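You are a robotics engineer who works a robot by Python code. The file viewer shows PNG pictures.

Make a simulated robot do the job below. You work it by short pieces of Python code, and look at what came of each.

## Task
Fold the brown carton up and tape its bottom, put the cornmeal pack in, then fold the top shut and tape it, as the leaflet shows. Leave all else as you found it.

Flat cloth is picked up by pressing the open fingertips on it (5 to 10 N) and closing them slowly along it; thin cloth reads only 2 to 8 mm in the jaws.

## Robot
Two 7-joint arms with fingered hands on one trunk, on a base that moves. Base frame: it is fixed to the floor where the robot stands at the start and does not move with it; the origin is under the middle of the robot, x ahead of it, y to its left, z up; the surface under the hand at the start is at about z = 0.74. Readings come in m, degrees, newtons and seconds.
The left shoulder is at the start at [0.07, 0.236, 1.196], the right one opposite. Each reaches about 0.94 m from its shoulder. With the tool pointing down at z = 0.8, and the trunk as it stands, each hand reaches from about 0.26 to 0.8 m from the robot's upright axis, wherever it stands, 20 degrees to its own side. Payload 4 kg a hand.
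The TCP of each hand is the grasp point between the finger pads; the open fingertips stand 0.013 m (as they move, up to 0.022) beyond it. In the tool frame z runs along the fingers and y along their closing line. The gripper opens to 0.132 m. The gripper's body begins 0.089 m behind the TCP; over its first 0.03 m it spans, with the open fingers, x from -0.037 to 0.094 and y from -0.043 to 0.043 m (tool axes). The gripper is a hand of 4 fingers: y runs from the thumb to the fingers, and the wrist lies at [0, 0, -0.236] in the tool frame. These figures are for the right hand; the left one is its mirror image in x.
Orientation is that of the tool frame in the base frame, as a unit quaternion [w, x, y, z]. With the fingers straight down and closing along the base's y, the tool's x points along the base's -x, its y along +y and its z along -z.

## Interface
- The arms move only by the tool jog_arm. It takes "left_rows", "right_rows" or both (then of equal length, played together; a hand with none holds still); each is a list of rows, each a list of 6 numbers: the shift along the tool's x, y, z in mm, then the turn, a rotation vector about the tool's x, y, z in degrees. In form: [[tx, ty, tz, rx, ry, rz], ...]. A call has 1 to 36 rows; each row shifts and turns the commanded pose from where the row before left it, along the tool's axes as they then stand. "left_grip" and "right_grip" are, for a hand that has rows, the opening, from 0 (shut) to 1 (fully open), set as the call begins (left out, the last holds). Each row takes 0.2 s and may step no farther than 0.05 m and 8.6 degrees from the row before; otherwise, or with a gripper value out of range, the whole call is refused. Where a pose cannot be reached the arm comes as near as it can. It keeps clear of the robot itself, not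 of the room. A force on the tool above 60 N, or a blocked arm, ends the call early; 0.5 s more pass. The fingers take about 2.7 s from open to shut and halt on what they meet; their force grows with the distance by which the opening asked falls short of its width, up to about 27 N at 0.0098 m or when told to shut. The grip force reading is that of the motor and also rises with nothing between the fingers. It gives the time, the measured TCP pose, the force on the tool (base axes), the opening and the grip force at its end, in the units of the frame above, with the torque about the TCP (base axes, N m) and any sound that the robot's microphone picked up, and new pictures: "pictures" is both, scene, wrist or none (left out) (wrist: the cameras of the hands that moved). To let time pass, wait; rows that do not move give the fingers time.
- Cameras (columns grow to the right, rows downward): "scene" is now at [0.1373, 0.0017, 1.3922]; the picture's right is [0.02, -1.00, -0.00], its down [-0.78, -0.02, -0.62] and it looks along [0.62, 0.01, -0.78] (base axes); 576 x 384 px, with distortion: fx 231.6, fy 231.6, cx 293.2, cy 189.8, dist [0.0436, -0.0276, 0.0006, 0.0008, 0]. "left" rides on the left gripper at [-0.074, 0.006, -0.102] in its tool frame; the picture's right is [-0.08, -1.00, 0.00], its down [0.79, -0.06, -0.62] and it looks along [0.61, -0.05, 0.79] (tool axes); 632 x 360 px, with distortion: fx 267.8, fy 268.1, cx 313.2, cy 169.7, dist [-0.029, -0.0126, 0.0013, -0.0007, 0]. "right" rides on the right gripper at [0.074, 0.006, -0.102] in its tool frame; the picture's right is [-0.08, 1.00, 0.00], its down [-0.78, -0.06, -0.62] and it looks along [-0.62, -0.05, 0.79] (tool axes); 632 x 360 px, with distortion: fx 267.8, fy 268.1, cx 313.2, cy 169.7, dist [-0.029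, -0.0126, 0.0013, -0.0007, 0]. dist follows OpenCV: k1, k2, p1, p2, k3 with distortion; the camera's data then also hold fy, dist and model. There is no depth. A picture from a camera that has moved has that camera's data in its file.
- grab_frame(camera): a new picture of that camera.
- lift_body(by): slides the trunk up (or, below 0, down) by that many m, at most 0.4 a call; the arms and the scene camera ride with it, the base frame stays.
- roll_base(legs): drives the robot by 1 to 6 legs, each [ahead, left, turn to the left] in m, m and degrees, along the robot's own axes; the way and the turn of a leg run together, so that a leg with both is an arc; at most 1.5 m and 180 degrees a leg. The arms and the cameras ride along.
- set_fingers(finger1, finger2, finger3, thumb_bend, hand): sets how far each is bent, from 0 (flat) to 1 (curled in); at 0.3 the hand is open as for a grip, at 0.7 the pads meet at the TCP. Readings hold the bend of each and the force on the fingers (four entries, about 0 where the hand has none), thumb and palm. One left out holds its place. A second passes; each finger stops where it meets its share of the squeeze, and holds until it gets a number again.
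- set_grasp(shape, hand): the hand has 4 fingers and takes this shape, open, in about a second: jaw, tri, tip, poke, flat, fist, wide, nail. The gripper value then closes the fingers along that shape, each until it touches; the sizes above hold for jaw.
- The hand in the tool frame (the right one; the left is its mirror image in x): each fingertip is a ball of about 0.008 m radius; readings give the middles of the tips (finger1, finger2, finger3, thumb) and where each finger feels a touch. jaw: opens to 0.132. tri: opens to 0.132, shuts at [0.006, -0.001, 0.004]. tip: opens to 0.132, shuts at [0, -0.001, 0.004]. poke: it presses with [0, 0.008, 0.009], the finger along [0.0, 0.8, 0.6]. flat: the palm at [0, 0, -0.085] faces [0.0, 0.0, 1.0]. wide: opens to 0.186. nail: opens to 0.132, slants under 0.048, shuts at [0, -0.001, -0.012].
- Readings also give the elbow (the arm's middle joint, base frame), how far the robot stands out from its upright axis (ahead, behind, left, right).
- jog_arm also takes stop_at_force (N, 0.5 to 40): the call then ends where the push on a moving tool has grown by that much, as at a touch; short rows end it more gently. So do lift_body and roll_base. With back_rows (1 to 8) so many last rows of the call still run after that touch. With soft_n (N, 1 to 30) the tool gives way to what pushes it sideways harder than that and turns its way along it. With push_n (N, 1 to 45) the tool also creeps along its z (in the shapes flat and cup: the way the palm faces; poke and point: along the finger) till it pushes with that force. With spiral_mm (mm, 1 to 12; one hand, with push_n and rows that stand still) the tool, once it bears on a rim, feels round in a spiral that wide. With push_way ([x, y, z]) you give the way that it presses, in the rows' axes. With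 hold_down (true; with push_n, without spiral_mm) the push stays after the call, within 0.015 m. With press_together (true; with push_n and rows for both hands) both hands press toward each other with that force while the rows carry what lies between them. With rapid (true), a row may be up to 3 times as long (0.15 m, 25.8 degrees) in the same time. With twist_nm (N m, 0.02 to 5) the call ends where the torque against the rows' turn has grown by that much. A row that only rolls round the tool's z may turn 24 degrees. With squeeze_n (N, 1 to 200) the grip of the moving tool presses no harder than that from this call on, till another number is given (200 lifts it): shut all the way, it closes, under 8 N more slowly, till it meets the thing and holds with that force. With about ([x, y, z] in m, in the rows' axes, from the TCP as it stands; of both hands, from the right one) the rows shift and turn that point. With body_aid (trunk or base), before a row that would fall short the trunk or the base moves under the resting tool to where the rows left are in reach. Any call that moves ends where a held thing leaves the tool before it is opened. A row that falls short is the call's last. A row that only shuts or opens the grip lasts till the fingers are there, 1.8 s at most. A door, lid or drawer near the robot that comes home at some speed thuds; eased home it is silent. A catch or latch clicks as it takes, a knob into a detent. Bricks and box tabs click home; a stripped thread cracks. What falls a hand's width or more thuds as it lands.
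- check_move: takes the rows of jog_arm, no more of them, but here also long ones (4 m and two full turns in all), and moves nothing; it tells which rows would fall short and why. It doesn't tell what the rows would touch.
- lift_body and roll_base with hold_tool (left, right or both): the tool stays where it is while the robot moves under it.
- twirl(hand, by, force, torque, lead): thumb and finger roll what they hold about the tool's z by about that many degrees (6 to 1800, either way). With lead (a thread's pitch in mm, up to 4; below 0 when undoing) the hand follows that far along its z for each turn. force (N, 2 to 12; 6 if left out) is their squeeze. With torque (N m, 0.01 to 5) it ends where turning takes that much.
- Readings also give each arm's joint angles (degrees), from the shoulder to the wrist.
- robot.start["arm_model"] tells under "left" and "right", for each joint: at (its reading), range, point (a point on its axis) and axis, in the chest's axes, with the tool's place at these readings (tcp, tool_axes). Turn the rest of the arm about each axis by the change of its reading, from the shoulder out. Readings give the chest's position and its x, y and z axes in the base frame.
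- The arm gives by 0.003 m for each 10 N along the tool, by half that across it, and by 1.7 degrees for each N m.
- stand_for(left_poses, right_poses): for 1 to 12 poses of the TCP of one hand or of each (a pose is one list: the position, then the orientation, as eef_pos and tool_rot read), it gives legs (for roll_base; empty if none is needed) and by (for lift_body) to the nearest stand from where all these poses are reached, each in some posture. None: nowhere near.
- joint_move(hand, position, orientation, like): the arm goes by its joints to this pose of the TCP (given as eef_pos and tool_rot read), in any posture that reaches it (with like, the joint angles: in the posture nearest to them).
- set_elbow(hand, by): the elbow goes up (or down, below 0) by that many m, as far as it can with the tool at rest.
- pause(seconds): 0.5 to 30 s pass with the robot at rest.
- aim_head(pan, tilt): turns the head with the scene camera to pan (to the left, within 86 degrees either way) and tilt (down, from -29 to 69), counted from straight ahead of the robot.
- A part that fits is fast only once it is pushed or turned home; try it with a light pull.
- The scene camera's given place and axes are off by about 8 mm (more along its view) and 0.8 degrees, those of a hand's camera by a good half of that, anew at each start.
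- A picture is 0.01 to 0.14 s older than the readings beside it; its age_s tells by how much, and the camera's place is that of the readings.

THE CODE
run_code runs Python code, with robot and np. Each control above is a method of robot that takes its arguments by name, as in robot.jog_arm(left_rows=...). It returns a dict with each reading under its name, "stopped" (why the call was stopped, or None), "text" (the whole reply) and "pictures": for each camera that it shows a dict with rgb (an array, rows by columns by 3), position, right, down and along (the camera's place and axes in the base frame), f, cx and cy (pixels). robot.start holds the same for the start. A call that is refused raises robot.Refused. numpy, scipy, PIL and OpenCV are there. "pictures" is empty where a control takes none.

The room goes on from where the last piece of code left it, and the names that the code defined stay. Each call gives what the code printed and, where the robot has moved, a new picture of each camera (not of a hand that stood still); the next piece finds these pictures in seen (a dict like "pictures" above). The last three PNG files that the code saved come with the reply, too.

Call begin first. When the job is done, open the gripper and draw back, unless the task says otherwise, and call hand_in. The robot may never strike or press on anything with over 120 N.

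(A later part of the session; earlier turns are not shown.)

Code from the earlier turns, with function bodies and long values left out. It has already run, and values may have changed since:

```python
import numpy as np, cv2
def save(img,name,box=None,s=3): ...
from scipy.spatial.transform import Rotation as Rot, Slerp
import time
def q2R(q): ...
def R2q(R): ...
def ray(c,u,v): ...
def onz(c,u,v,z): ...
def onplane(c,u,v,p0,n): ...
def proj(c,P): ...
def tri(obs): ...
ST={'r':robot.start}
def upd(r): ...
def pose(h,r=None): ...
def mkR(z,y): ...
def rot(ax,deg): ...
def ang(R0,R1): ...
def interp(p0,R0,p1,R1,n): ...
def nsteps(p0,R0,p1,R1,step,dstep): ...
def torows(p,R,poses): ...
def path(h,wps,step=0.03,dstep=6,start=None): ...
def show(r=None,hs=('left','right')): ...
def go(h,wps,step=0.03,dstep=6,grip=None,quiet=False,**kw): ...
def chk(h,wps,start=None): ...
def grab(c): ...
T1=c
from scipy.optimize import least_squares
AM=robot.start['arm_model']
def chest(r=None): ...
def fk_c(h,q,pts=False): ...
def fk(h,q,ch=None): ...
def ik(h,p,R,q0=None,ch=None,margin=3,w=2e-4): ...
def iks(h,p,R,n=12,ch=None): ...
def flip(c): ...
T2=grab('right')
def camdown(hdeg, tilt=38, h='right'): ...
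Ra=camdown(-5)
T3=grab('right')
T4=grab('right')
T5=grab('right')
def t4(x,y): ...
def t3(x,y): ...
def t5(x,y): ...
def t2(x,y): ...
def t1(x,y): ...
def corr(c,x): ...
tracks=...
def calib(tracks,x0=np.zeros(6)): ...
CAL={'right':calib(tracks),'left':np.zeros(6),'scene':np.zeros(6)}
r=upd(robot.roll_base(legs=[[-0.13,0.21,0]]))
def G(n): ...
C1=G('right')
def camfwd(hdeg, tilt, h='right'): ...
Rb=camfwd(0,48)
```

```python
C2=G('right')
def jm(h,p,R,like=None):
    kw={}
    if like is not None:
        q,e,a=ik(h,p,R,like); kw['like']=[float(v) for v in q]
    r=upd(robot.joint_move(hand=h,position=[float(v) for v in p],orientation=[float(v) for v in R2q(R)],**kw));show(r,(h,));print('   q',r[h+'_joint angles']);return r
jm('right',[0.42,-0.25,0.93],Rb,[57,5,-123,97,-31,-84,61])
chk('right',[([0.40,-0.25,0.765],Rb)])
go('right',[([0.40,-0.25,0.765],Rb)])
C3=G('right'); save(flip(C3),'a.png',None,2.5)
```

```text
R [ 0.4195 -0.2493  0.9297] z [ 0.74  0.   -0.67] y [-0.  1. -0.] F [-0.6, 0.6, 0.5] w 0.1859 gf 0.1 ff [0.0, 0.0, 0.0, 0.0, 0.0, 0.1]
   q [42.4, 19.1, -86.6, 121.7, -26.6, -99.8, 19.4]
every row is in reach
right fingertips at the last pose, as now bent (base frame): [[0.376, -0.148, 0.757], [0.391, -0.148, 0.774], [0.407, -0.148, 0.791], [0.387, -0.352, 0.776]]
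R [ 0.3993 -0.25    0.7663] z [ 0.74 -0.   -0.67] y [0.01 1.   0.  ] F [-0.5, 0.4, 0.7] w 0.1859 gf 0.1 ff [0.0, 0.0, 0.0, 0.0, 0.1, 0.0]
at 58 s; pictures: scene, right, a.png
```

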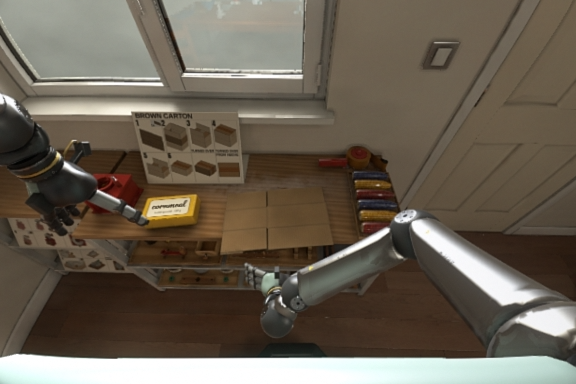

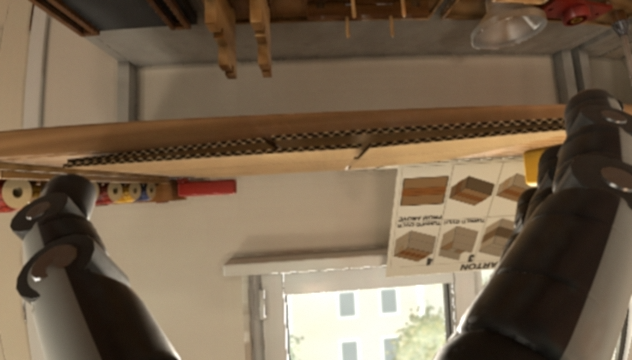

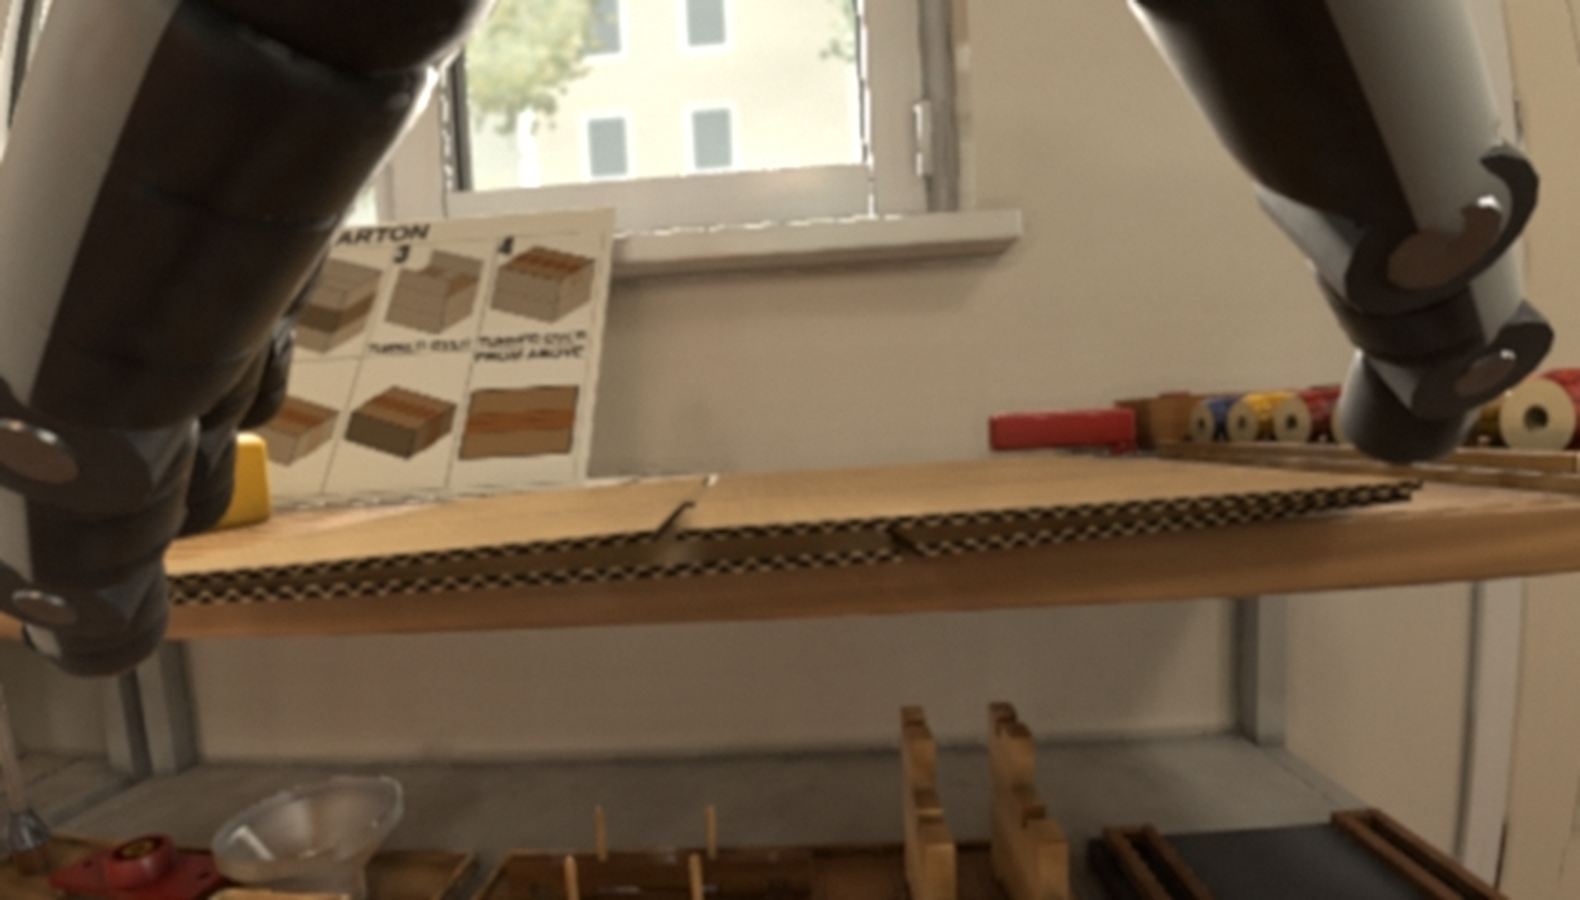

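```python
save(C2['rgb'],'a.png',(0,0,560,220),2.8)
save(flip(C3),'b.png',(50,160,600,280),2.8)
```

```text
at 58 s; pictures: a.png, b.png
```

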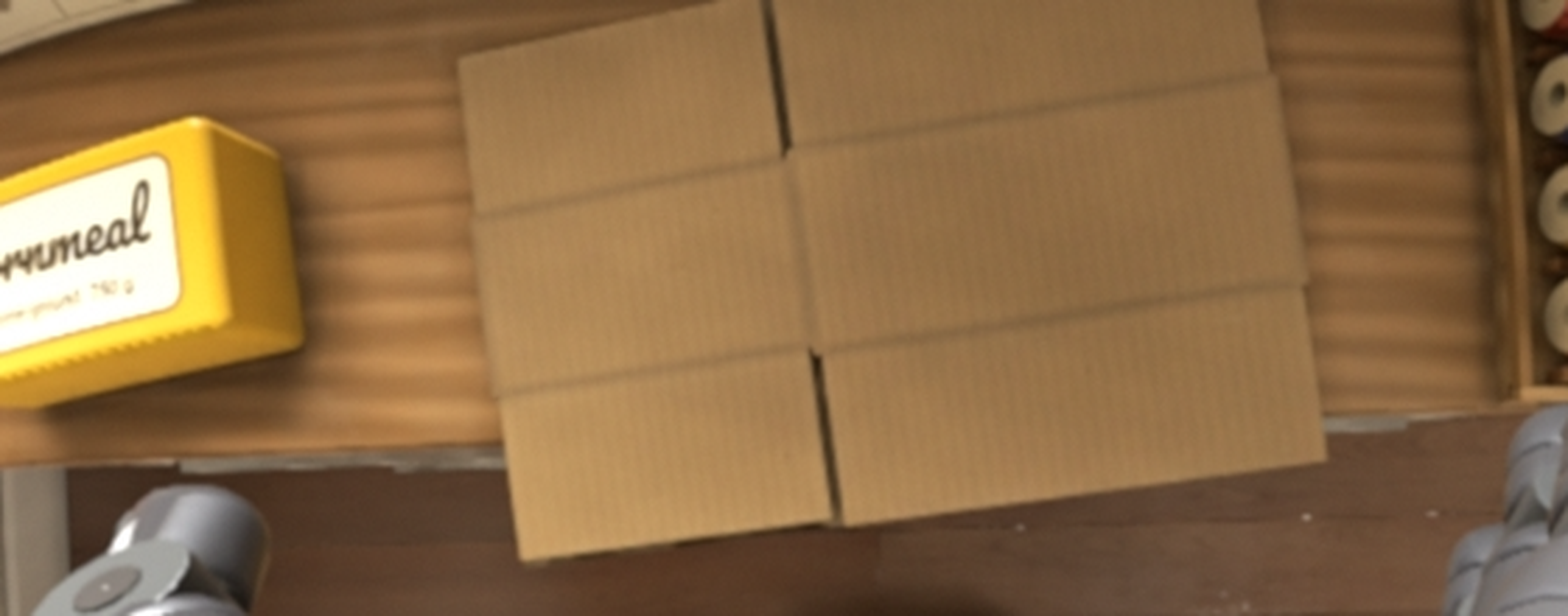

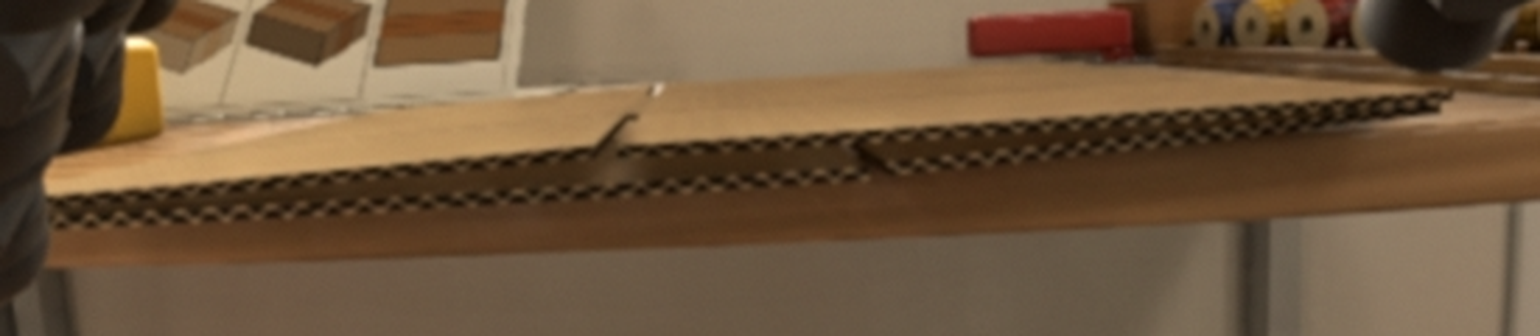

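```python
def c1(x,y): return (C1,100+x/4,30+y/4)
def c2(x,y): return (C2,x/2.8,y/2.8)
def c3(x,y): return (C3,631-(50+x/2.8),359-(160+y/2.8))
for n,o in dict(nr=[c1(1305,877),c2(1326,460),c3(1452,90)],nm_r=[c1(630,962),c2(843,525),c3(617,146)],nm_l=[c1(611,955),c2(829,521),c3(596,149)],
  nl=[c1(188,997),c2(521,561)],fl=[c1(92,283),c2(459,60)],wl_f=[c1(114,519),c2(472,219)],wl_n=[c1(146,764),c2(494,396)],wr_f=[c1(1241,329),c2(1275,74)],wr_n=[c1(1282,632),c2(1309,285)],
  sl_f=[c1(545,436),c2(786,153)],sl_n=[c1(587,716),c2(815,352),c3(632,115)]).items(): print(n,tri(o))
print('fr',onz(*c1(1195,82),0.753),'fm',onz(*c1(524,189),0.753))
for o in [c1(10,826),c1(150,822),c1(1310,803),c1(1430,800),c2(10,468),c2(490,443),c2(1340,412)]: print('edge',onz(*o,0.738))
print('bottom slot',onplane(*c3(865,177),[0.468,0,0],[1,0,0]),onplane(*c3(1440,110),[0.468,0,0],[1,0,0]),onplane(*c3(60,227),[0.468,0,0],[1,0,0]),onplane(*c3(60,198),[0.468,0,0],[1,0,0]))
print('leaflet corner',onz(*c1(243,108),0.738))
print('pack',onz(*c2(303,343),0.738),onz(*c2(281,158),0.738))
```

```text
nr (array([ 0.4725, -0.4501,  0.7538]), [0.0013, 0.001, 0.0011])
nm_r (array([ 0.4726, -0.2181,  0.7547]), [0.0006, 0.0005, 0.0001])
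nm_l (array([ 0.4755, -0.2118,  0.754 ]), [0.0003, 0.0008, 0.0006])
nl (array([ 0.4769, -0.0529,  0.7527]), [0.0001, 0.0001])
fl (array([ 0.7419, -0.049 ,  0.7438]), [0.0008, 0.0008])
wl_f (array([ 0.6528, -0.0507,  0.7513]), [0.0001, 0.0001])
wl_n (array([ 0.5624, -0.0479,  0.7484]), [0.0006, 0.0006])
wr_f (array([ 0.6594, -0.4569,  0.7484]), [0.0009, 0.0009])
wr_n (array([ 0.5552, -0.4558,  0.7501]), [0.0005, 0.0005])
sl_f (array([ 0.6577, -0.2149,  0.7518]), [0.0003, 0.0003])
sl_n (array([ 0.5585, -0.2154,  0.7537]), [0.0009, 0.0008, 0.001])
fr [ 0.7434 -0.4533  0.753 ] fm [ 0.7445 -0.2198  0.753 ]
edge [0.5448 0.0214 0.738 ]
edge [ 0.5397 -0.0372  0.738 ]
edge [ 0.4925 -0.4617  0.738 ]
edge [ 0.4879 -0.5033  0.738 ]
edge [0.5713 0.2703 0.738 ]
edge [ 0.5398 -0.0368  0.738 ]
edge [ 0.4931 -0.4679  0.738 ]
bottom slot [ 0.468  -0.2792  0.7434] [ 0.468  -0.4397  0.7492] [ 0.468  -0.0829  0.7442] [ 0.468  -0.0838  0.7513]
leaflet corner [ 0.7994 -0.1125  0.738 ]
pack [0.6093 0.0622 0.738 ] [0.7127 0.0631 0.738 ]
at 58 s; pictures: none, as the robot has not moved
```

```python
go('right',[([0.42,-0.25,0.95],Rb)])
ims=[]
for sh in ['flat','poke','fist','jaw']:
    r=upd(robot.set_grasp(shape=sh,hand='right'));print(sh,r['right_fingertips'],r['right_bend'])
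    r2=robot.set_grasp(shape=sh,hand='left')
    s=grab('scene');ims.append(np.hstack([s['rgb'][110:330,200:420],s['rgb'][80:300,0:220]]))
save(np.vstack([np.hstack(ims[:2]),np.hstack(ims[2:])]),'a.png',None,1.8)
for b in [0,0.15,0.3,0.4,0.5,0.6,0.7,0.85,1]:
    r=robot.set_fingers(finger1=b,finger2=b,finger3=b,thumb_bend=0.0,hand='right');print(b,r['right_fingertips'][1],r['right_bend'])
r=robot.set_fingers(finger1=0,finger2=0,finger3=0,hand='right')
for b in [0,0.3,0.5,0.7,0.85,1]:
    r=robot.set_fingers(thumb_bend=b,hand='right');print('th',b,r['right_fingertips'][3],r['right_bend'])
upd(robot.set_grasp(shape='jaw',hand='right'));
```

```text
R [ 0.4196 -0.2497  0.9493] z [ 0.74  0.01 -0.67] y [-0.    1.    0.01] F [-0.3, -0.2, 0.5] w 0.1859 gf 0.0 ff [0.1, 0.1, 0.1, 0.0, 0.1, 0.0]
flat [[0.0228, 0.0136, 0.014], [-0.0004, 0.027, 0.0168], [-0.0224, 0.0132, 0.0139], [-0.0003, 0.0167, 0.0041]] [0.63, 0.54, 0.63, 0.19]
poke [[0.023, 0.0087, -0.0306], [-0.0001, 0.0096, -0.0299], [-0.0231, 0.0082, -0.0303], [0.0002, 0.0012, 0.0054]] [0.81, 0.8, 0.81, 0.95]
fist [[0.0231, -0.0398, -0.0989], [-0.0003, -0.0001, 0.0071], [-0.0234, -0.0404, -0.1006], [0.0003, -0.0094, 0.0017]] [1.0, 0.72, 1.0, 0.37]
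jaw [[0.0228, 0.0579, 0.0104], [-0.0004, 0.0536, 0.0113], [-0.0225, 0.058, 0.0098], [-0.0005, -0.0718, 0.0047]] [0.39, 0.41, 0.39, 0.3]
0 [0.0001, 0.1018, -0.011] [0.0, 0.01, 0.0, 0.03]
0.15 [-0.0001, 0.0968, -0.0056] [0.14, 0.08, 0.14, 0.03]
0.3 [-0.0003, 0.0753, 0.0055] [0.3, 0.29, 0.3, 0.03]
0.4 [-0.0004, 0.0603, 0.0044] [0.39, 0.39, 0.39, 0.28]
0.5 [0.0003, 0.042, 0.0063] [0.5, 0.5, 0.5, 0.3]
0.6 [0.0007, 0.0245, 0.0059] [0.6, 0.6, 0.6, 0.29]
0.7 [0.0007, 0.0073, 0.0059] [0.7, 0.7, 0.7, 0.31]
0.85 [0.0001, -0.0121, -0.0109] [0.82, 0.82, 0.82, 0.29]
1 [0.0005, -0.0236, -0.0371] [0.97, 0.97, 0.96, 0.24]
th 0 [-0.0002, -0.0969, -0.0099] [0.34, 0.33, 0.33, 0.21]
th 0.3 [-0.0006, -0.0754, 0.0031] [0.14, 0.12, 0.12, 0.2]
th 0.5 [0.0004, -0.0751, 0.0037] [0.01, 0.0, 0.01, 0.21]
th 0.7 [0.0001, -0.0303, 0.0118] [0.0, 0.0, 0.0, 0.33]
th 0.85 [-0.0008, 0.0086, -0.0054] [0.0, 0.0, 0.0, 0.78]
th 1 [0.0001, 0.0259, -0.0409] [0.0, 0.0, 0.0, 1.0]
at 89 s; pictures: scene, right, a.png
```

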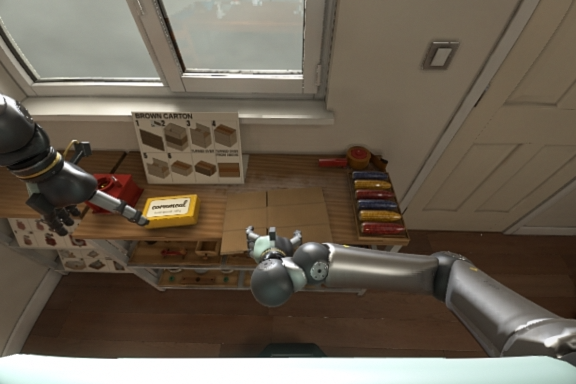

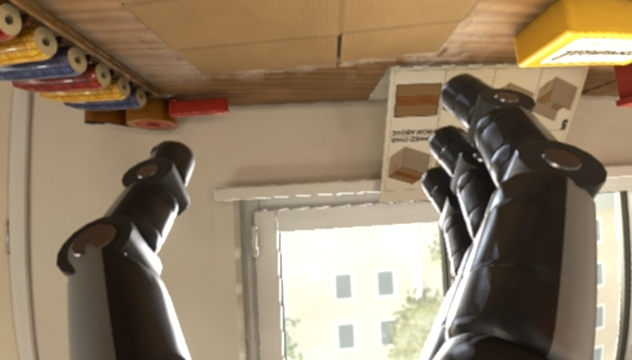

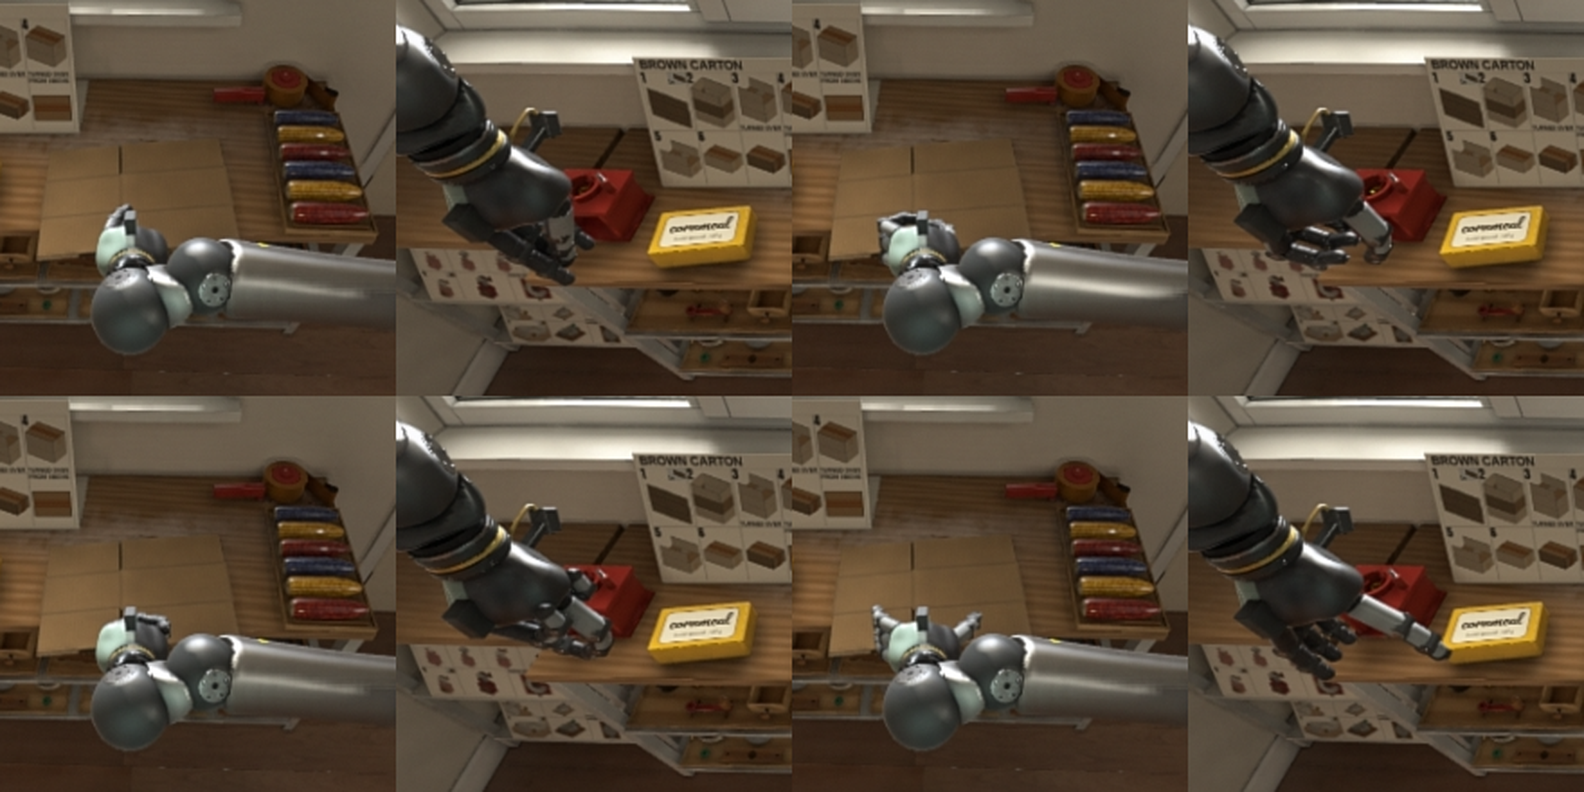

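```python
def shape(h,sh,t=2.0):
    robot.set_grasp(shape=sh,hand=h);r=upd(robot.pause(seconds=t));return r
ims=[]
robot.set_grasp(shape='flat',hand='left');r=shape('right','flat');print(r['right_fingertips'],r['right_bend'])
ims.append(grab('right')['rgb']);s1=grab('scene')['rgb']
robot.set_grasp(shape='jaw',hand='left');shape('right','jaw')
Z=[[0]*6]*10
r=upd(robot.jog_arm(left_rows=Z,right_rows=Z,left_grip=0,right_grip=0));r=upd(robot.pause(seconds=1));print(r['right_fingertips'],r['right_bend'],r['right_grip_force'])
ims.append(grab('right')['rgb']);s2=grab('scene')['rgb']
save(np.hstack(ims),'a.png',None,1.2)
save(np.hstack([s1[100:260,0:160],s2[100:260,0:160]]),'b.png',None,4)
print(r['text'])
```

```text
[[0.0235, 0.0095, 0.0136], [-0.0001, 0.0329, 0.0166], [-0.0235, 0.0082, 0.0141], [0.0003, 0.0219, 0.0016]] [0.65, 0.51, 0.65, 0.19]
[[0.0233, -0.0062, 0.0012], [0.0002, 0.0103, 0.0061], [-0.0225, -0.0057, 0.0012], [-0.0001, 0.0001, -0.0004]] [0.76, 0.68, 0.76, 0.73] 27.2
time: 106.1
left_eef_pos: [0.3917, 0.0843, 1.1204]
left_tool_rot: [-0.001, 0.039, 0.999, -0.001]
left_ft_force: [0.0, 0.3, -1.0]
left_mean force: [-0.17, 0.03, -0.17]
left_torque: [0.01, 0.0, -0.01]
left_grip_width: 0.0
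left_grip_force: 27.1
left_shape: jaw
left_bend: [0.77, 0.68, 0.77, 0.74]
left_finger forces: [0.0, 0.1, 0.1, 0.1, 0.0, 0.0]
left_fingertips: [[-0.0228, -0.0083, -0.0001], [0.0004, 0.0107, 0.0067], [0.0227, -0.0077, 0.001], [-0.0003, 0.0013, -0.001]]
left_joint angles: [158.5, 67.5, -146.3, 129.7, -84.1, 22.5, -128.5]
left_elbow: [0.1757, 0.2739, 1.4463]
right_eef_pos: [0.4197, -0.2497, 0.9495]
right_tool_rot: [0.405, 0.0, 0.914, 0.003]
right_ft_force: [-0.4, 0.1, 0.5]
right_mean force: [0.2, 0.26, -0.08]
right_torque: [-0.01, 0.0, 0.01]
right_grip_width: 0.0
right_grip_force: 27.2
right_shape: jaw
right_bend: [0.76, 0.68, 0.76, 0.73]
right_finger forces: [0.0, 0.0, 0.0, 0.1, 0.0, 0.0]
right_fingertips: [[0.0233, -0.0062, 0.0012], [0.0002, 0.0103, 0.0061], [-0.0225, -0.0057, 0.0012], [-0.0001, 0.0001, -0.0004]]
right_joint angles: [38.5, 18.9, -80.6, 123.9, -28.7, -101.6, 16.0]
right_elbow: [0.2427, -0.6033, 1.0535]
trunk travel left (down, up): [-0.795, 0.145]
robot x, y, heading: [-0.0149, -0.2599, -4.3]
stands out: [0.481, 0.288, 0.633, 0.385]
chest position: [-0.0135, -0.2594, 1.316]
chest axes: [[0.9969, -0.079, -0.0024], [0.079, 0.9969, -0.0014], [0.0026, 0.0012, 1.0]]
head pan, tilt: [-0.1, 51.0]
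at 107 s; pictures: scene, right, left, a.png, b.png
```

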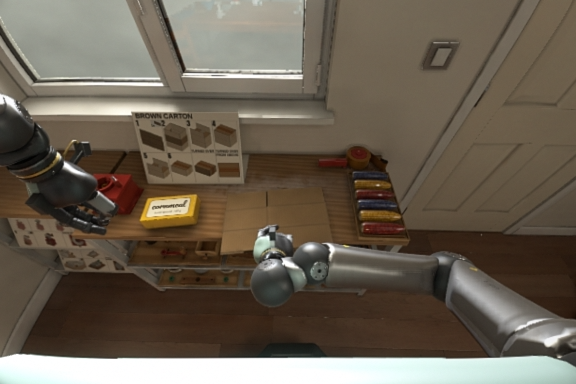

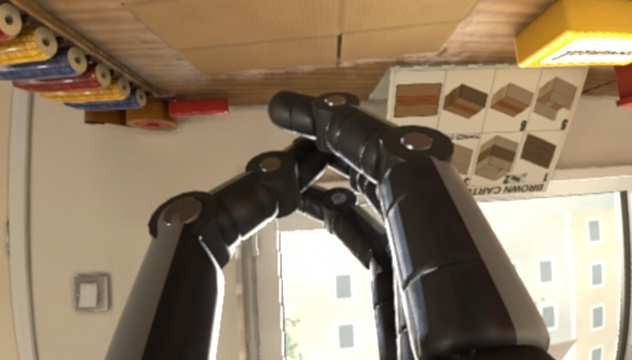

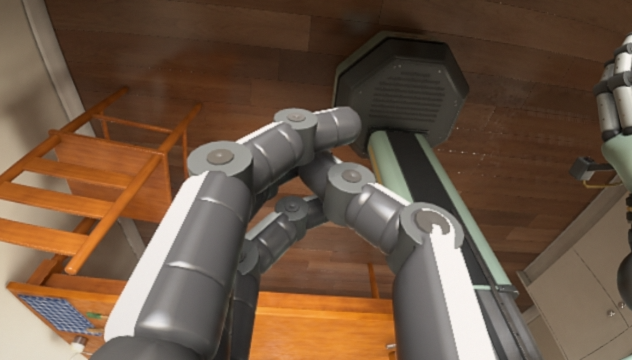

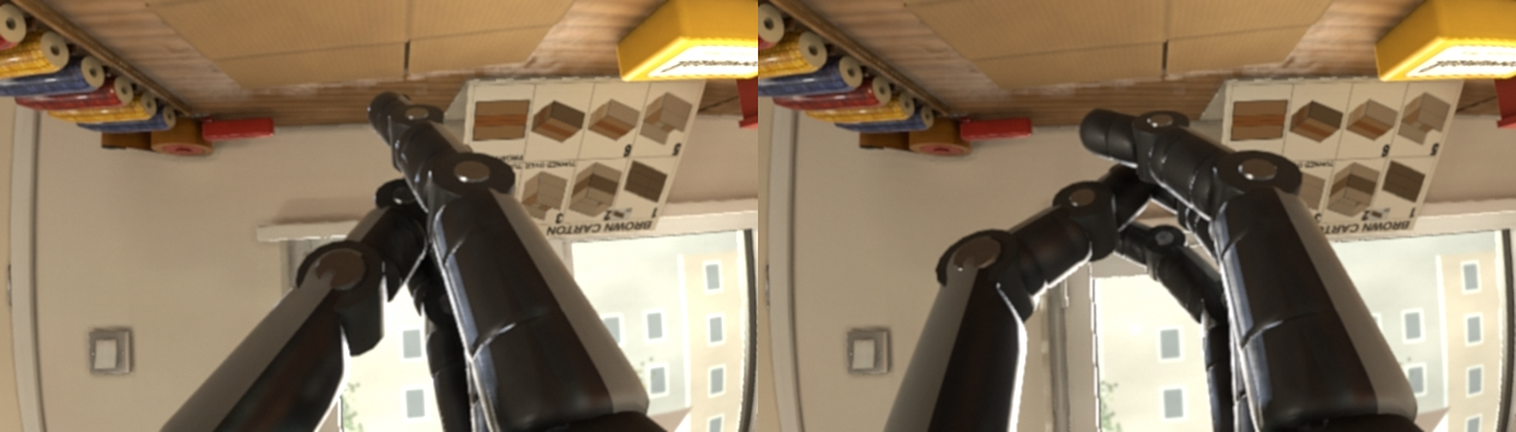

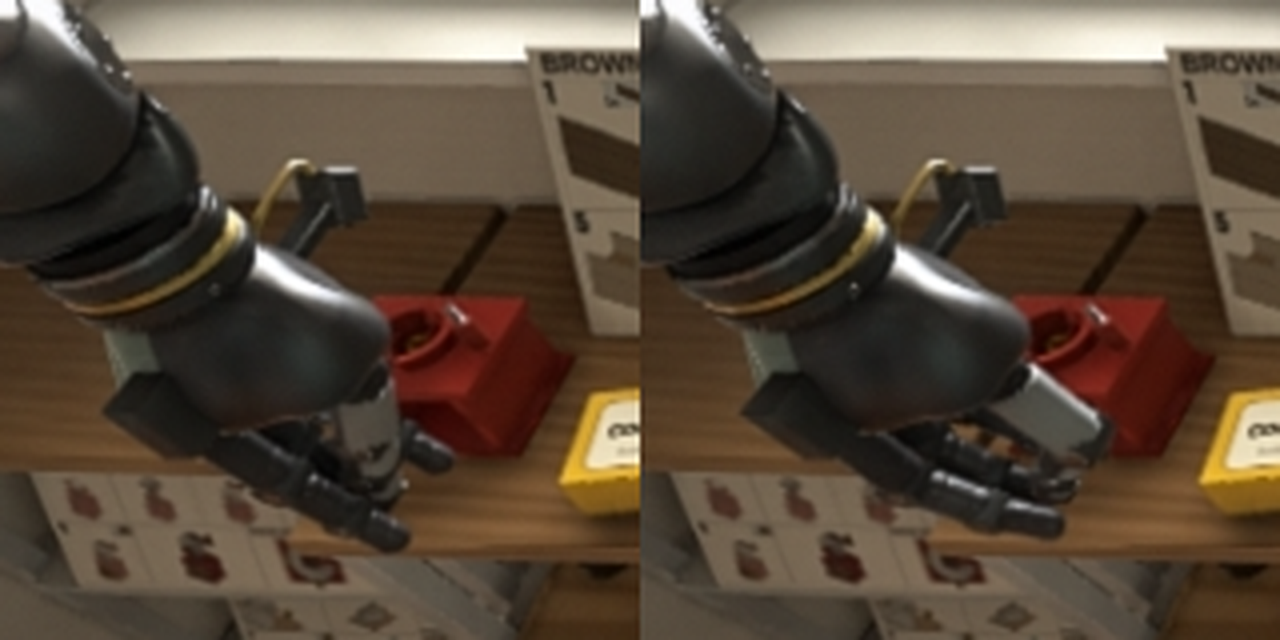

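```python
ct=corr(dict(position=np.array([0.074,0.006,-0.102]),right=np.array([-0.077,0.997,0.0]),down=np.array([-0.785,-0.0605,-0.6165]),along=np.array([-0.6145,-0.0478,0.7875]),f=267.8,fy=268.1,cx=313.2,cy=169.7,dist=np.array([-0.029,-0.0126,0.0013,-0.0007,0])),CAL['right'])
for n,(u,v,x) in dict(jawDIP=(515,100,.032),jawPIP=(546,156,.032),thDIP=(126,172,.009),thPIP=(110,227,.009),wDIP=(614,115,.032),wPIP=(615,177,.032),wthDIP=(37,209,.009),wthPIP=(52,262,.009),shDIP=(337,100,.032),shPIP=(417,141,.032),shthDIP=(270,164,.009),shthPIP=(182,211,.009),flDIP=(349,95,.032),flPIP=(398,144,.032)).items():
    print(n,onplane(ct,u,v,[x,0,0],[1,0,0]))
print(proj(ct,[[0.023,0.074,0.005],[0,-0.076,0.004]]))
```

```text
jawDIP [ 0.032   0.0648 -0.0236]
jawPIP [ 0.032   0.0561 -0.0503]
thDIP [ 0.009  -0.0688 -0.0158]
thPIP [ 0.009  -0.0577 -0.0437]
wDIP [ 0.032   0.0861 -0.0345]
wPIP [ 0.032   0.0654 -0.058 ]
wthDIP [ 0.009  -0.0932 -0.0343]
wthPIP [ 0.009  -0.0685 -0.056 ]
shDIP [ 0.032   0.0141 -0.016 ]
shPIP [ 0.032   0.0313 -0.0419]
shthDIP [ 0.009  -0.0114 -0.0165]
shthPIP [ 0.009  -0.0364 -0.0383]
flDIP [ 0.032   0.0181 -0.0128]
flPIP [ 0.032   0.0267 -0.0426]
[[487.9184  89.2802]
 [144.5231 161.1197]]
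at 107 s; pictures: none, as the robot has not moved
```

```python
RS=mkR([0,0,-1],[-1,0,0])
tipL=np.array([0.023,0.042,0.006]);tipR=np.array([-0.023,0.042,0.006])
RL=rot('x',-5)@RS;print(RL)
def at(P,R,t): return (np.array(P,float)-R@t,R)
print('L');iks('left',*at([0.608,-0.036,0.748],RL,tipL))
print('R');iks('right',*at([0.608,-0.468,0.752],RS,tipR))
print('R2');iks('right',*at([0.608,-0.27,0.89],RS,tipR));
```

```text
[[ 0.     -1.      0.    ]
 [-0.9962  0.     -0.0872]
 [ 0.0872  0.     -0.9962]]
L
  m31 [  44.   13.   -1.   33.  -53.  -71. -132.] elbow [0.33 0.03 1.1 ]
  m22 [  69.   17. -104.   24.  -61.   14.  -73.] elbow [0.39 0.02 1.19]
  m19 [ 45.  -4.  20.  36.  49. -75. 125.] elbow [ 0.34 -0.06  1.09]
  m19 [ 58.  -4.  46.  21.  63. -50. 103.] elbow [ 0.38 -0.06  1.15]
  m18 [ 74.  -0. 129.  30.  57.  19.  53.] elbow [ 0.4  -0.03  1.2 ]
  m17 [ 68.  16. -99.  19. -64.  11. -78.] elbow [0.39 0.01 1.18]
R
  m13 [  56.    1.  -15.   15.  -34.  -66. -144.] elbow [ 0.34 -0.52  1.15]
  m13 [ 54. -10.   8.  17.  34. -67. 147.] elbow [ 0.33 -0.47  1.14]
  m13 [ 48.  -8.   1.  27.  22. -75. 159.] elbow [ 0.31 -0.48  1.11]
  m12 [ 56. -10.  10.  14.  35. -66. 145.] elbow [ 0.34 -0.47  1.15]
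  m12 [  57.    1.  -16.   14.  -35.  -65. -144.] elbow [ 0.34 -0.52  1.15]
  m11 [  57.    1.  -16.   13.  -35.  -65. -144.] elbow [ 0.34 -0.52  1.15]
R2
  m8 [  61.  -15.  -11.   26.  -52.  -86. -115.] elbow [ 0.35 -0.43  1.18]
  m8 [  70.  -15.  -21.   10.  -57.  -72. -107.] elbow [ 0.36 -0.42  1.23]
  m8 [  70.  -15.  -21.   10.  -57.  -72. -107.] elbow [ 0.36 -0.42  1.23]
  m7 [  71.  -15.  -22.    9.  -57.  -72. -107.] elbow [ 0.36 -0.42  1.23]
  m3 [  87.  -20. -144.   25.  -56.   44.  -33.] elbow [ 0.36 -0.39  1.27]
  m3 [  87.  -20. -144.   25.  -56.   44.  -33.] elbow [ 0.36 -0.39  1.27]
at 107 s; pictures: none, as the robot has not moved
```

```python
def mkch(x,y,hd,z): return (np.array([x+0.003,y,z]),rot('z',hd))
def margin(h,q):
    rg=np.array(AM[h]['range']);return np.min(np.minimum(q-rg[:,0],rg[:,1]-q))
def ikm(h,p,R,q0,ch,wm=0.02):
    # IK that leans toward the middle of the ranges
    cp,cR=ch;pc=cR.T@(np.array(p)-cp);Rc=cR.T@R
    rg=np.array(AM[h]['range']);lo=rg[:,0]+1;hi=rg[:,1]-1;q0=np.clip(q0,lo+.01,hi-.01)
    def f(q):
        a,B=fk_c(h,q);m=np.minimum(q-rg[:,0],rg[:,1]-q)
        return np.r_[(a-pc)*10,Rot.from_matrix(Rc.T@B).as_rotvec()*2,(q-q0)*2e-4,np.maximum(0,30-m)*8e-4]
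    s=least_squares(f,q0,bounds=(lo,hi),max_nfev=30)
    a,B=fk_c(h,s.x);return s.x,np.linalg.norm(a-pc),ang(B,Rc)
def fam(h,poses,ch=None,n=8,top=2,verbose=True,step=0.08,dstep=25):
    ch=ch or chest();rg=np.array(AM[h]['range']);rs=np.random.RandomState(1);out=[]
    ps=[poses[0]]+path(h,poses[1:],step,dstep,start=(np.array(poses[0][0],float),poses[0][1]))
    seen_=[]
    for k in range(n):
        q=rs.uniform(rg[:,0],rg[:,1])*0.7+0.3*rg.mean(1)
        q,e,a=ikm(h,*ps[0],q,ch);q,e,a=ikm(h,*ps[0],q,ch)
        if e>0.003 or a>1 or any(np.abs(q-s).max()<15 for s in seen_): continue
        seen_.append(q);Q=[q];ok=True
        for p,R in ps[1:]:
            q2,e,a=ikm(h,p,R,q,ch)
            if e>0.003 or a>1 or np.abs(q2-q).max()>60: ok=False;break
            q=q2;Q.append(q)
        if ok: out.append((min(margin(h,x) for x in Q),Q))
    out.sort(key=lambda x:-x[0])
    if verbose:
        if not out: print('   none')
        for m,Q in out[:top]: print('   m%.0f'%m,Q[0].round(0),Q[-1].round(0),'elb',fk(h,Q[0],ch)[2][3].round(2),fk(h,Q[-1],ch)[2][3].round(2))
    return out
t0=time.time()
arcR=[at([0.608,-0.289-0.177*np.cos(t),0.745+0.165*np.sin(t)],RS,tipR) for t in np.radians([3,45,90,120])]
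for x,y,z in [(0.10,-0.26,1.316),(0.10,-0.26,1.22),(0.10,-0.18,1.316),(0.10,-0.18,1.40)]:
    ch=mkch(x,y,-5,z);print(x,y,z);fam('right',arcR,ch);fam('left',[at([0.608,-0.036,0.748],RL,tipL)],ch)
print(time.time()-t0)
```

```text
0.1 -0.26 1.316
   m12 [  75.   22. -113.   67.  -59.   -2.  -48.] [  93.  -11. -121.   63.  -63.   17.  -17.] elb [ 0.46 -0.63  1.22] [ 0.49 -0.43  1.32]
   m1 [  24.   -1.    4.   68.  -55.  -94. -133.] [  29.  -19.  -27.   74.   -6. -108. -147.] elb [ 0.32 -0.51  1.01] [ 0.34 -0.39  1.05]
   m28 [  69.   43. -104.   77.  -56.   -5.  -52.] [  69.   43. -104.   77.  -56.   -5.  -52.] elb [0.46 0.16 1.21] [0.46 0.16 1.21]
   m21 [ 60.  44. -88.  75. -63. -11. -58.] [ 60.  44. -88.  75. -63. -11. -58.] elb [0.44 0.17 1.18] [0.44 0.17 1.18]
0.1 -0.26 1.22
   m13 [  90.   25. -120.   81.  -61.    5.  -38.] [ 107.  -10. -122.   72.  -62.   27.  -11.] elb [ 0.46 -0.65  1.21] [ 0.48 -0.44  1.31]
   m27 [  89.   47. -118.   91.  -57.    2.  -41.] [  89.   47. -118.   91.  -57.    2.  -41.] elb [0.47 0.18 1.2 ] [0.47 0.18 1.2 ]
   m2 [ 96. -21. 131.  91.  56.   3.  25.] [ 96. -21. 131.  91.  56.   3.  25.] elb [ 0.51 -0.16  1.24] [ 0.51 -0.16  1.24]
0.1 -0.18 1.316
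   m23 [  76.   30. -114.   66.  -57.    1.  -56.] [  95.    1. -122.   75.  -61.   13.  -19.] elb [ 0.44 -0.59  1.23] [ 0.5  -0.43  1.33]
   m27 [  69.   35. -104.   77.  -57.   -7.  -44.] [  69.   35. -104.   77.  -57.   -7.  -44.] elb [0.48 0.2  1.2 ] [0.48 0.2  1.2 ]
   m19 [ 16.  -2.  -7.  78.  54. -96. 139.] [ 16.  -2.  -7.  78.  54. -96. 139.] elb [0.32 0.02 0.99] [0.32 0.02 0.99]
0.1 -0.18 1.4
   m22 [ 59.  23. -97.  44. -57.  -7. -74.] [  83.   -1. -120.   64.  -60.    6.  -27.] elb [ 0.42 -0.55  1.23] [ 0.49 -0.42  1.34]
   m9 [  30.   13.  -11.   47.  -50.  -68. -133.] [  24.  -12.  -19.   73.  -20. -100. -143.] elb [ 0.34 -0.51  1.12] [ 0.32 -0.35  1.1 ]
   m30 [  20.    9.   -5.   59.  -54.  -71. -121.] [  20.    9.   -5.   59.  -54.  -71. -121.] elb [0.34 0.09 1.09] [0.34 0.09 1.09]
   m28 [ 54.  28. -89.  58. -56. -13. -61.] [ 54.  28. -89.  58. -56. -13. -61.] elb [0.46 0.16 1.21] [0.46 0.16 1.21]
7.708984613418579
at 107 s; pictures: none, as the robot has not moved
```

```python
robot.set_fingers(finger1=1,finger2=1,finger3=0.5,thumb_bend=0.3,hand='right')
robot.set_fingers(finger1=1,finger2=1,finger3=0.5,thumb_bend=0.3,hand='left')
r=upd(robot.pause(seconds=1.5));print(r['right_fingertips'],r['left_fingertips'])
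jm('right',*at([0.493,-0.55,0.97],RS,tipR),like=[95,30,-120,80,-60,1,-40])
jm('left',*at([0.493,-0.10,0.97],RL,tipL),like=[95,35,-115,90,-60,1,-30])
r=upd(robot.roll_base(legs=[[0.105,0.09,0]]));print(r['robot x, y, heading']);show()
```

```text
[[0.0228, -0.0224, -0.0447], [0.0, -0.0226, -0.0445], [-0.0232, 0.0396, 0.005], [-0.0005, -0.0763, 0.0034]] [[-0.0228, -0.0223, -0.0412], [0.0004, -0.0233, -0.0362], [0.0224, 0.041, 0.0055], [0.0003, -0.0773, 0.0035]]
R [ 0.5356 -0.5729  0.9768] z [ 0.  0. -1.] y [-1.  0. -0.] F [0.0, -0.5, 0.3] w 0.0598 gf 0.0 ff [0.0, 0.0, 0.0, 0.1, 0.0, 0.0]
   q [103.1, 39.4, -115.5, 89.7, -72.7, 10.0, -44.9]
L [ 0.5364 -0.0772  0.9737] z [-0.   -0.08 -1.  ] y [-1. -0.  0.] F [0.2, 0.1, 0.6] w 0.0607 gf 0.0 ff [0.0, 0.0, 0.1, 0.0, 0.1, 0.0]
   q [101.2, 43.6, -111.0, 100.7, -71.1, 7.8, -28.6]
[0.0947, -0.1824, -4.3]
L [0.6466 0.0048 0.9738] z [-0.   -0.09 -1.  ] y [-1. -0.  0.] F [0.3, 0.0, 0.7] w 0.0607 gf 0.1 ff [0.0, 0.0, 0.0, 0.1, 0.1, 0.1]
R [ 0.6466 -0.4919  0.9751] z [ 0. -0. -1.] y [-1. -0. -0.] F [-0.3, 0.3, -0.1] w 0.0598 gf 0.0 ff [0.1, 0.0, 0.1, 0.0, 0.1, 0.1]
at 122 s; pictures: scene, right, left
```

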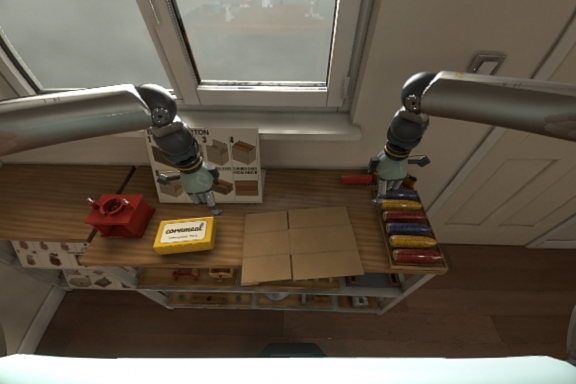

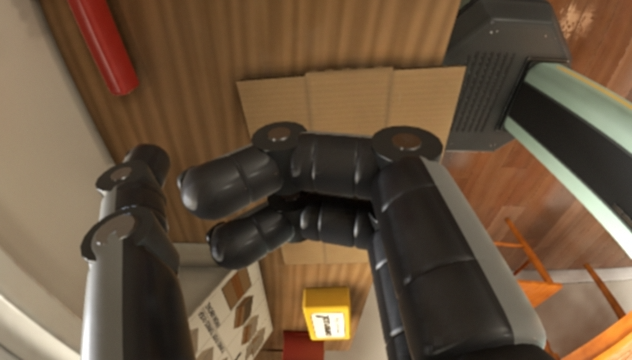

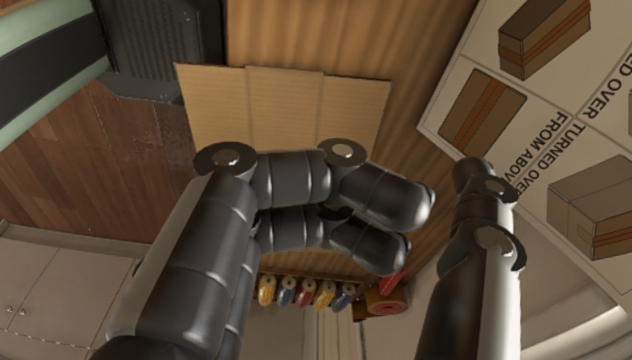

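```python
robot.set_fingers(finger1=0,finger2=0,thumb_bend=0.05,hand='right')
robot.set_fingers(finger1=0,finger2=0,thumb_bend=0.05,hand='left')
r=upd(robot.pause(seconds=2.5));print(r['right_fingertips'],r['left_fingertips'])
LC1=grab('left');RC1=G('right');SC1=grab('scene')
def tips(h,r=None):
    r=r or ST['r'];p,R=pose(h,r);return p+np.array(r[h+'_fingertips'])@R.T
tipL=np.array(r['left_fingertips'][2]);tipR=np.array(r['right_fingertips'][2])
go('left',[at([0.608,-0.028,0.85],RL,tipL),at([0.608,-0.028,0.765],RL,tipL)])
go('left',[at([0.608,-0.028,0.74],RL,tipL)],step=0.002,stop_at_force=3);print(tips('left'))
go('right',[at([0.608,-0.476,0.85],RS,tipR),at([0.608,-0.476,0.765],RS,tipR)])
go('right',[at([0.608,-0.476,0.74],RS,tipR)],step=0.002,stop_at_force=3);print(tips('right'))
save(LC1['rgb'],'a.png',None,2.5)
```

```text
[[0.0235, 0.1024, -0.0117], [0.0003, 0.0975, -0.0096], [-0.0232, 0.0401, 0.0053], [-0.0001, -0.0934, -0.0072]] [[-0.0219, 0.082, -0.0033], [-0.0001, 0.0849, -0.0023], [0.0224, 0.041, 0.0055], [0.0003, -0.0914, -0.0067]]
L [ 0.6492 -0.0017  0.7667] z [-0.   -0.09 -1.  ] y [-1. -0.  0.] F [0.1, 0.1, -0.1] w 0.1821 gf 0.1 ff [0.1, 0.0, 0.0, 0.0, 0.1, 0.1]
STOPPED: stopped in row 11 (left hand): the force on the tool changed by as much as was asked; the commanded pose now lies on the row's line, as far along as the tool got
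L [ 0.648  -0.0069  0.7531] z [-0.   -0.09 -1.  ] y [-1. -0.  0.] F [0.1, 0.9, 1.5] w 0.1821 gf 1.0 ff [0.1, 0.0, 1.6, 0.0, 0.0, 0.1]
[[ 0.545   0.017   0.7654]
 [ 0.5447 -0.0061  0.767 ]
 [ 0.6071 -0.0304  0.7495]
 [ 0.7394 -0.0063  0.7594]]
R [ 0.646  -0.4971  0.7701] z [ 0. -0. -1.] y [-1. -0. -0.] F [-0.8, 0.9, -0.4] w 0.1831 gf 0.0 ff [0.1, 0.0, 0.1, 0.1, 0.0, 0.0]
STOPPED: stopped in row 10 (right hand): the force on the tool changed by as much as was asked; the commanded pose now lies on the row's line, as far along as the tool got
R [ 0.6504 -0.5013  0.7552] z [ 0.  0. -1.] y [-1. -0. -0.] F [-0.1, -0.4, 1.9] w 0.1831 gf 1.2 ff [0.0, 0.0, 1.5, 0.0, 0.1, 0.1]
[[ 0.5473 -0.5238  0.7678]
 [ 0.5475 -0.5026  0.7671]
 [ 0.6094 -0.4782  0.7485]
 [ 0.7438 -0.5009  0.7625]]
at 136 s; pictures: scene, right, left, a.png
```

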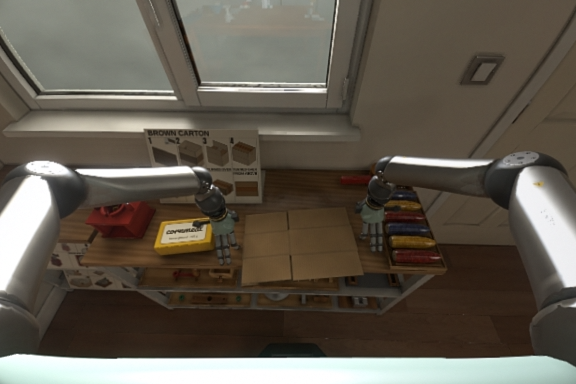

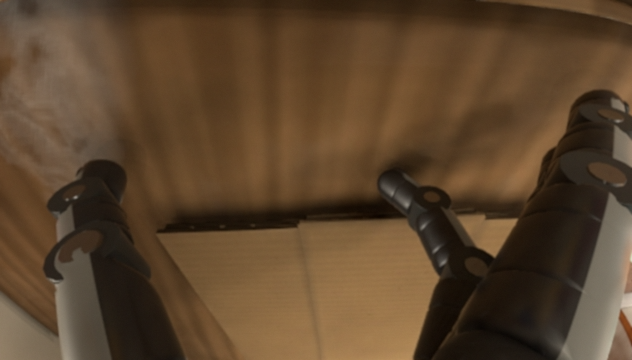

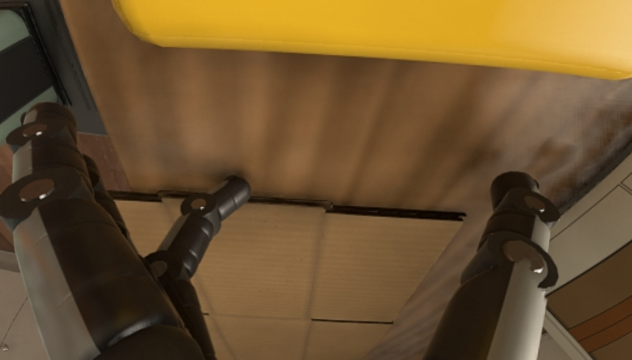

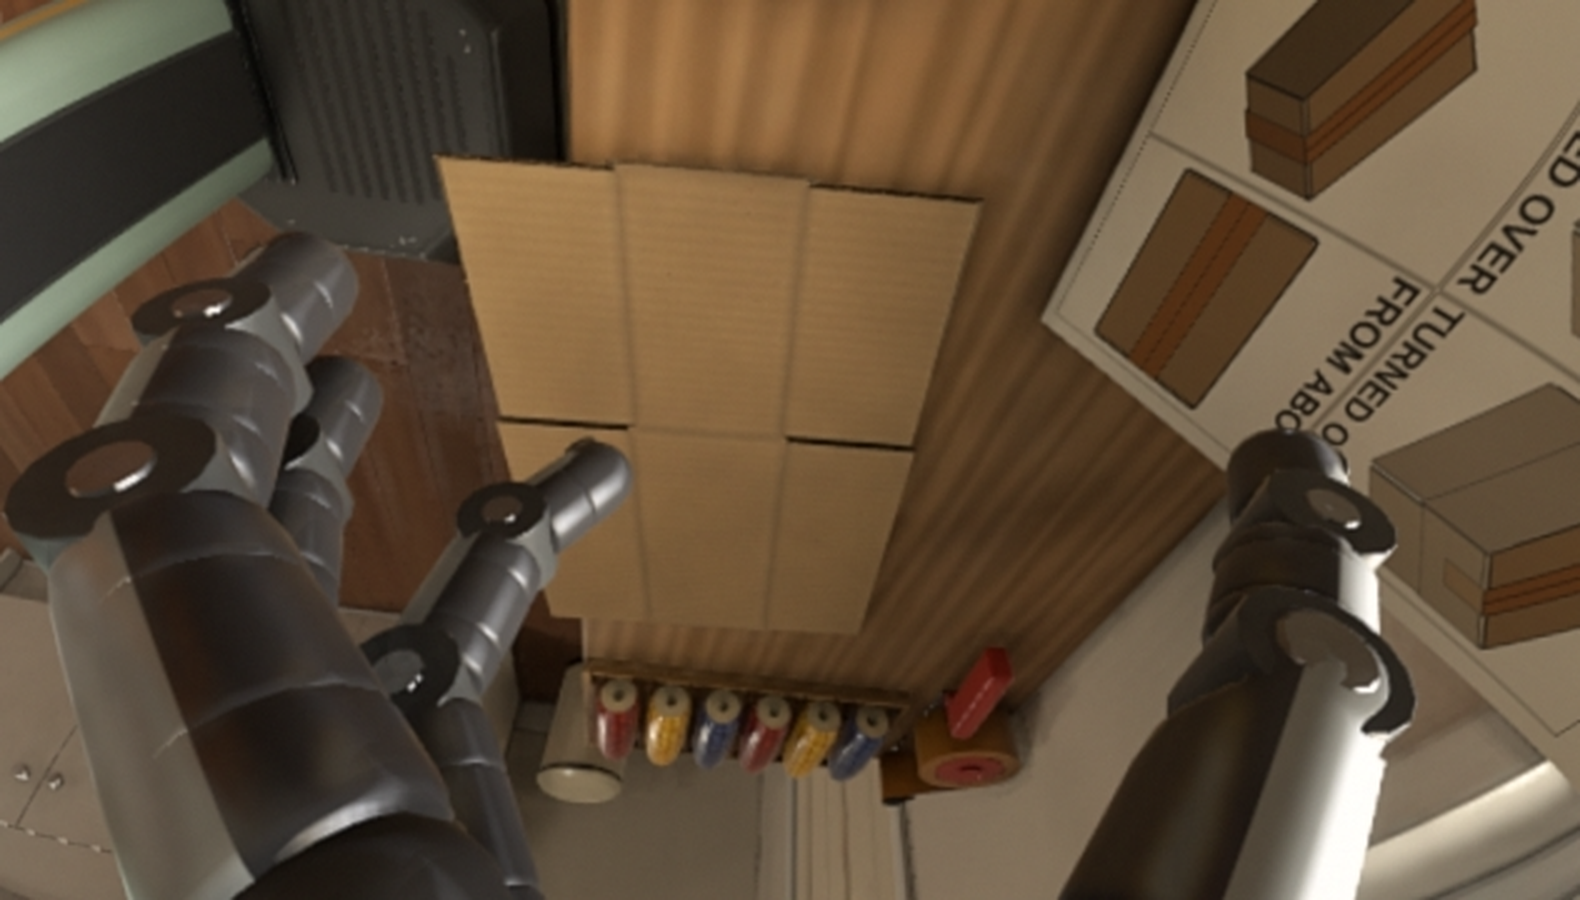

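```python
def rel(h,d,step=0.01,**kw):
    p,R=pose(h);return go(h,[(p+np.array(d,float),R)],step=step,**kw)
def wait(t=0.5):
    return upd(robot.pause(seconds=t))
LC2=grab('left');RC2=G('right')
print(onz(RC2,300,222,0.752),onz(RC2,485,215,0.752),onz(RC2,157,232,0.752))
rel('left',[0,-0.010,0.0003],step=0.003);print(tips('left')[2])
rel('right',[0,0.004,0.003],step=0.003);print(tips('right')[2])
rel('right',[0,0.02,0.0],step=0.001,stop_at_force=3);print(tips('right')[2]);wait();show()
```

```text
[ 0.659  -0.4544  0.752 ] [ 0.558  -0.4528  0.752 ] [ 0.744  -0.4507  0.752 ]
L [ 0.6495 -0.0159  0.7537] z [-0.   -0.09 -1.  ] y [-1.    0.01  0.  ] F [-0.1, 0.5, 0.2] w 0.1821 gf 0.4 ff [0.0, 0.1, 0.4, 0.1, 0.0, 0.0]
[ 0.6088 -0.0389  0.7511]
R [ 0.6495 -0.4964  0.7577] z [ 0.  0. -1.] y [-1. -0. -0.] F [0.0, 0.7, -0.1] w 0.1831 gf 0.1 ff [0.0, 0.0, 0.1, 0.1, 0.0, 0.0]
[ 0.6098 -0.473   0.753 ]
STOPPED: stopped in row 17 (right hand): the force on the tool changed by as much as was asked; the commanded pose now lies on the row's line, as far along as the tool got
R [ 0.6503 -0.4838  0.7565] z [ 0. -0. -1.] y [-1.   -0.01 -0.  ] F [-0.3, -2.0, 0.2] w 0.1831 gf 1.5 ff [0.0, 0.0, 1.6, 0.1, 0.0, 0.0]
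[ 0.6084 -0.4608  0.7497]
L [ 0.6498 -0.0152  0.7552] z [-0.   -0.09 -1.  ] y [-1.    0.01  0.  ] F [-0.2, 1.0, 2.0] w 0.1821 gf 0.9 ff [0.1, 0.0, 2.5, 0.0, 0.0, 0.1]
R [ 0.6504 -0.4837  0.7562] z [ 0.  0. -1.] y [-1.   -0.01 -0.  ] F [0.2, -0.9, -0.8] w 0.1831 gf 0.7 ff [0.1, 0.1, 1.6, 0.0, 0.0, 0.0]
at 143 s; pictures: scene, right, left
```

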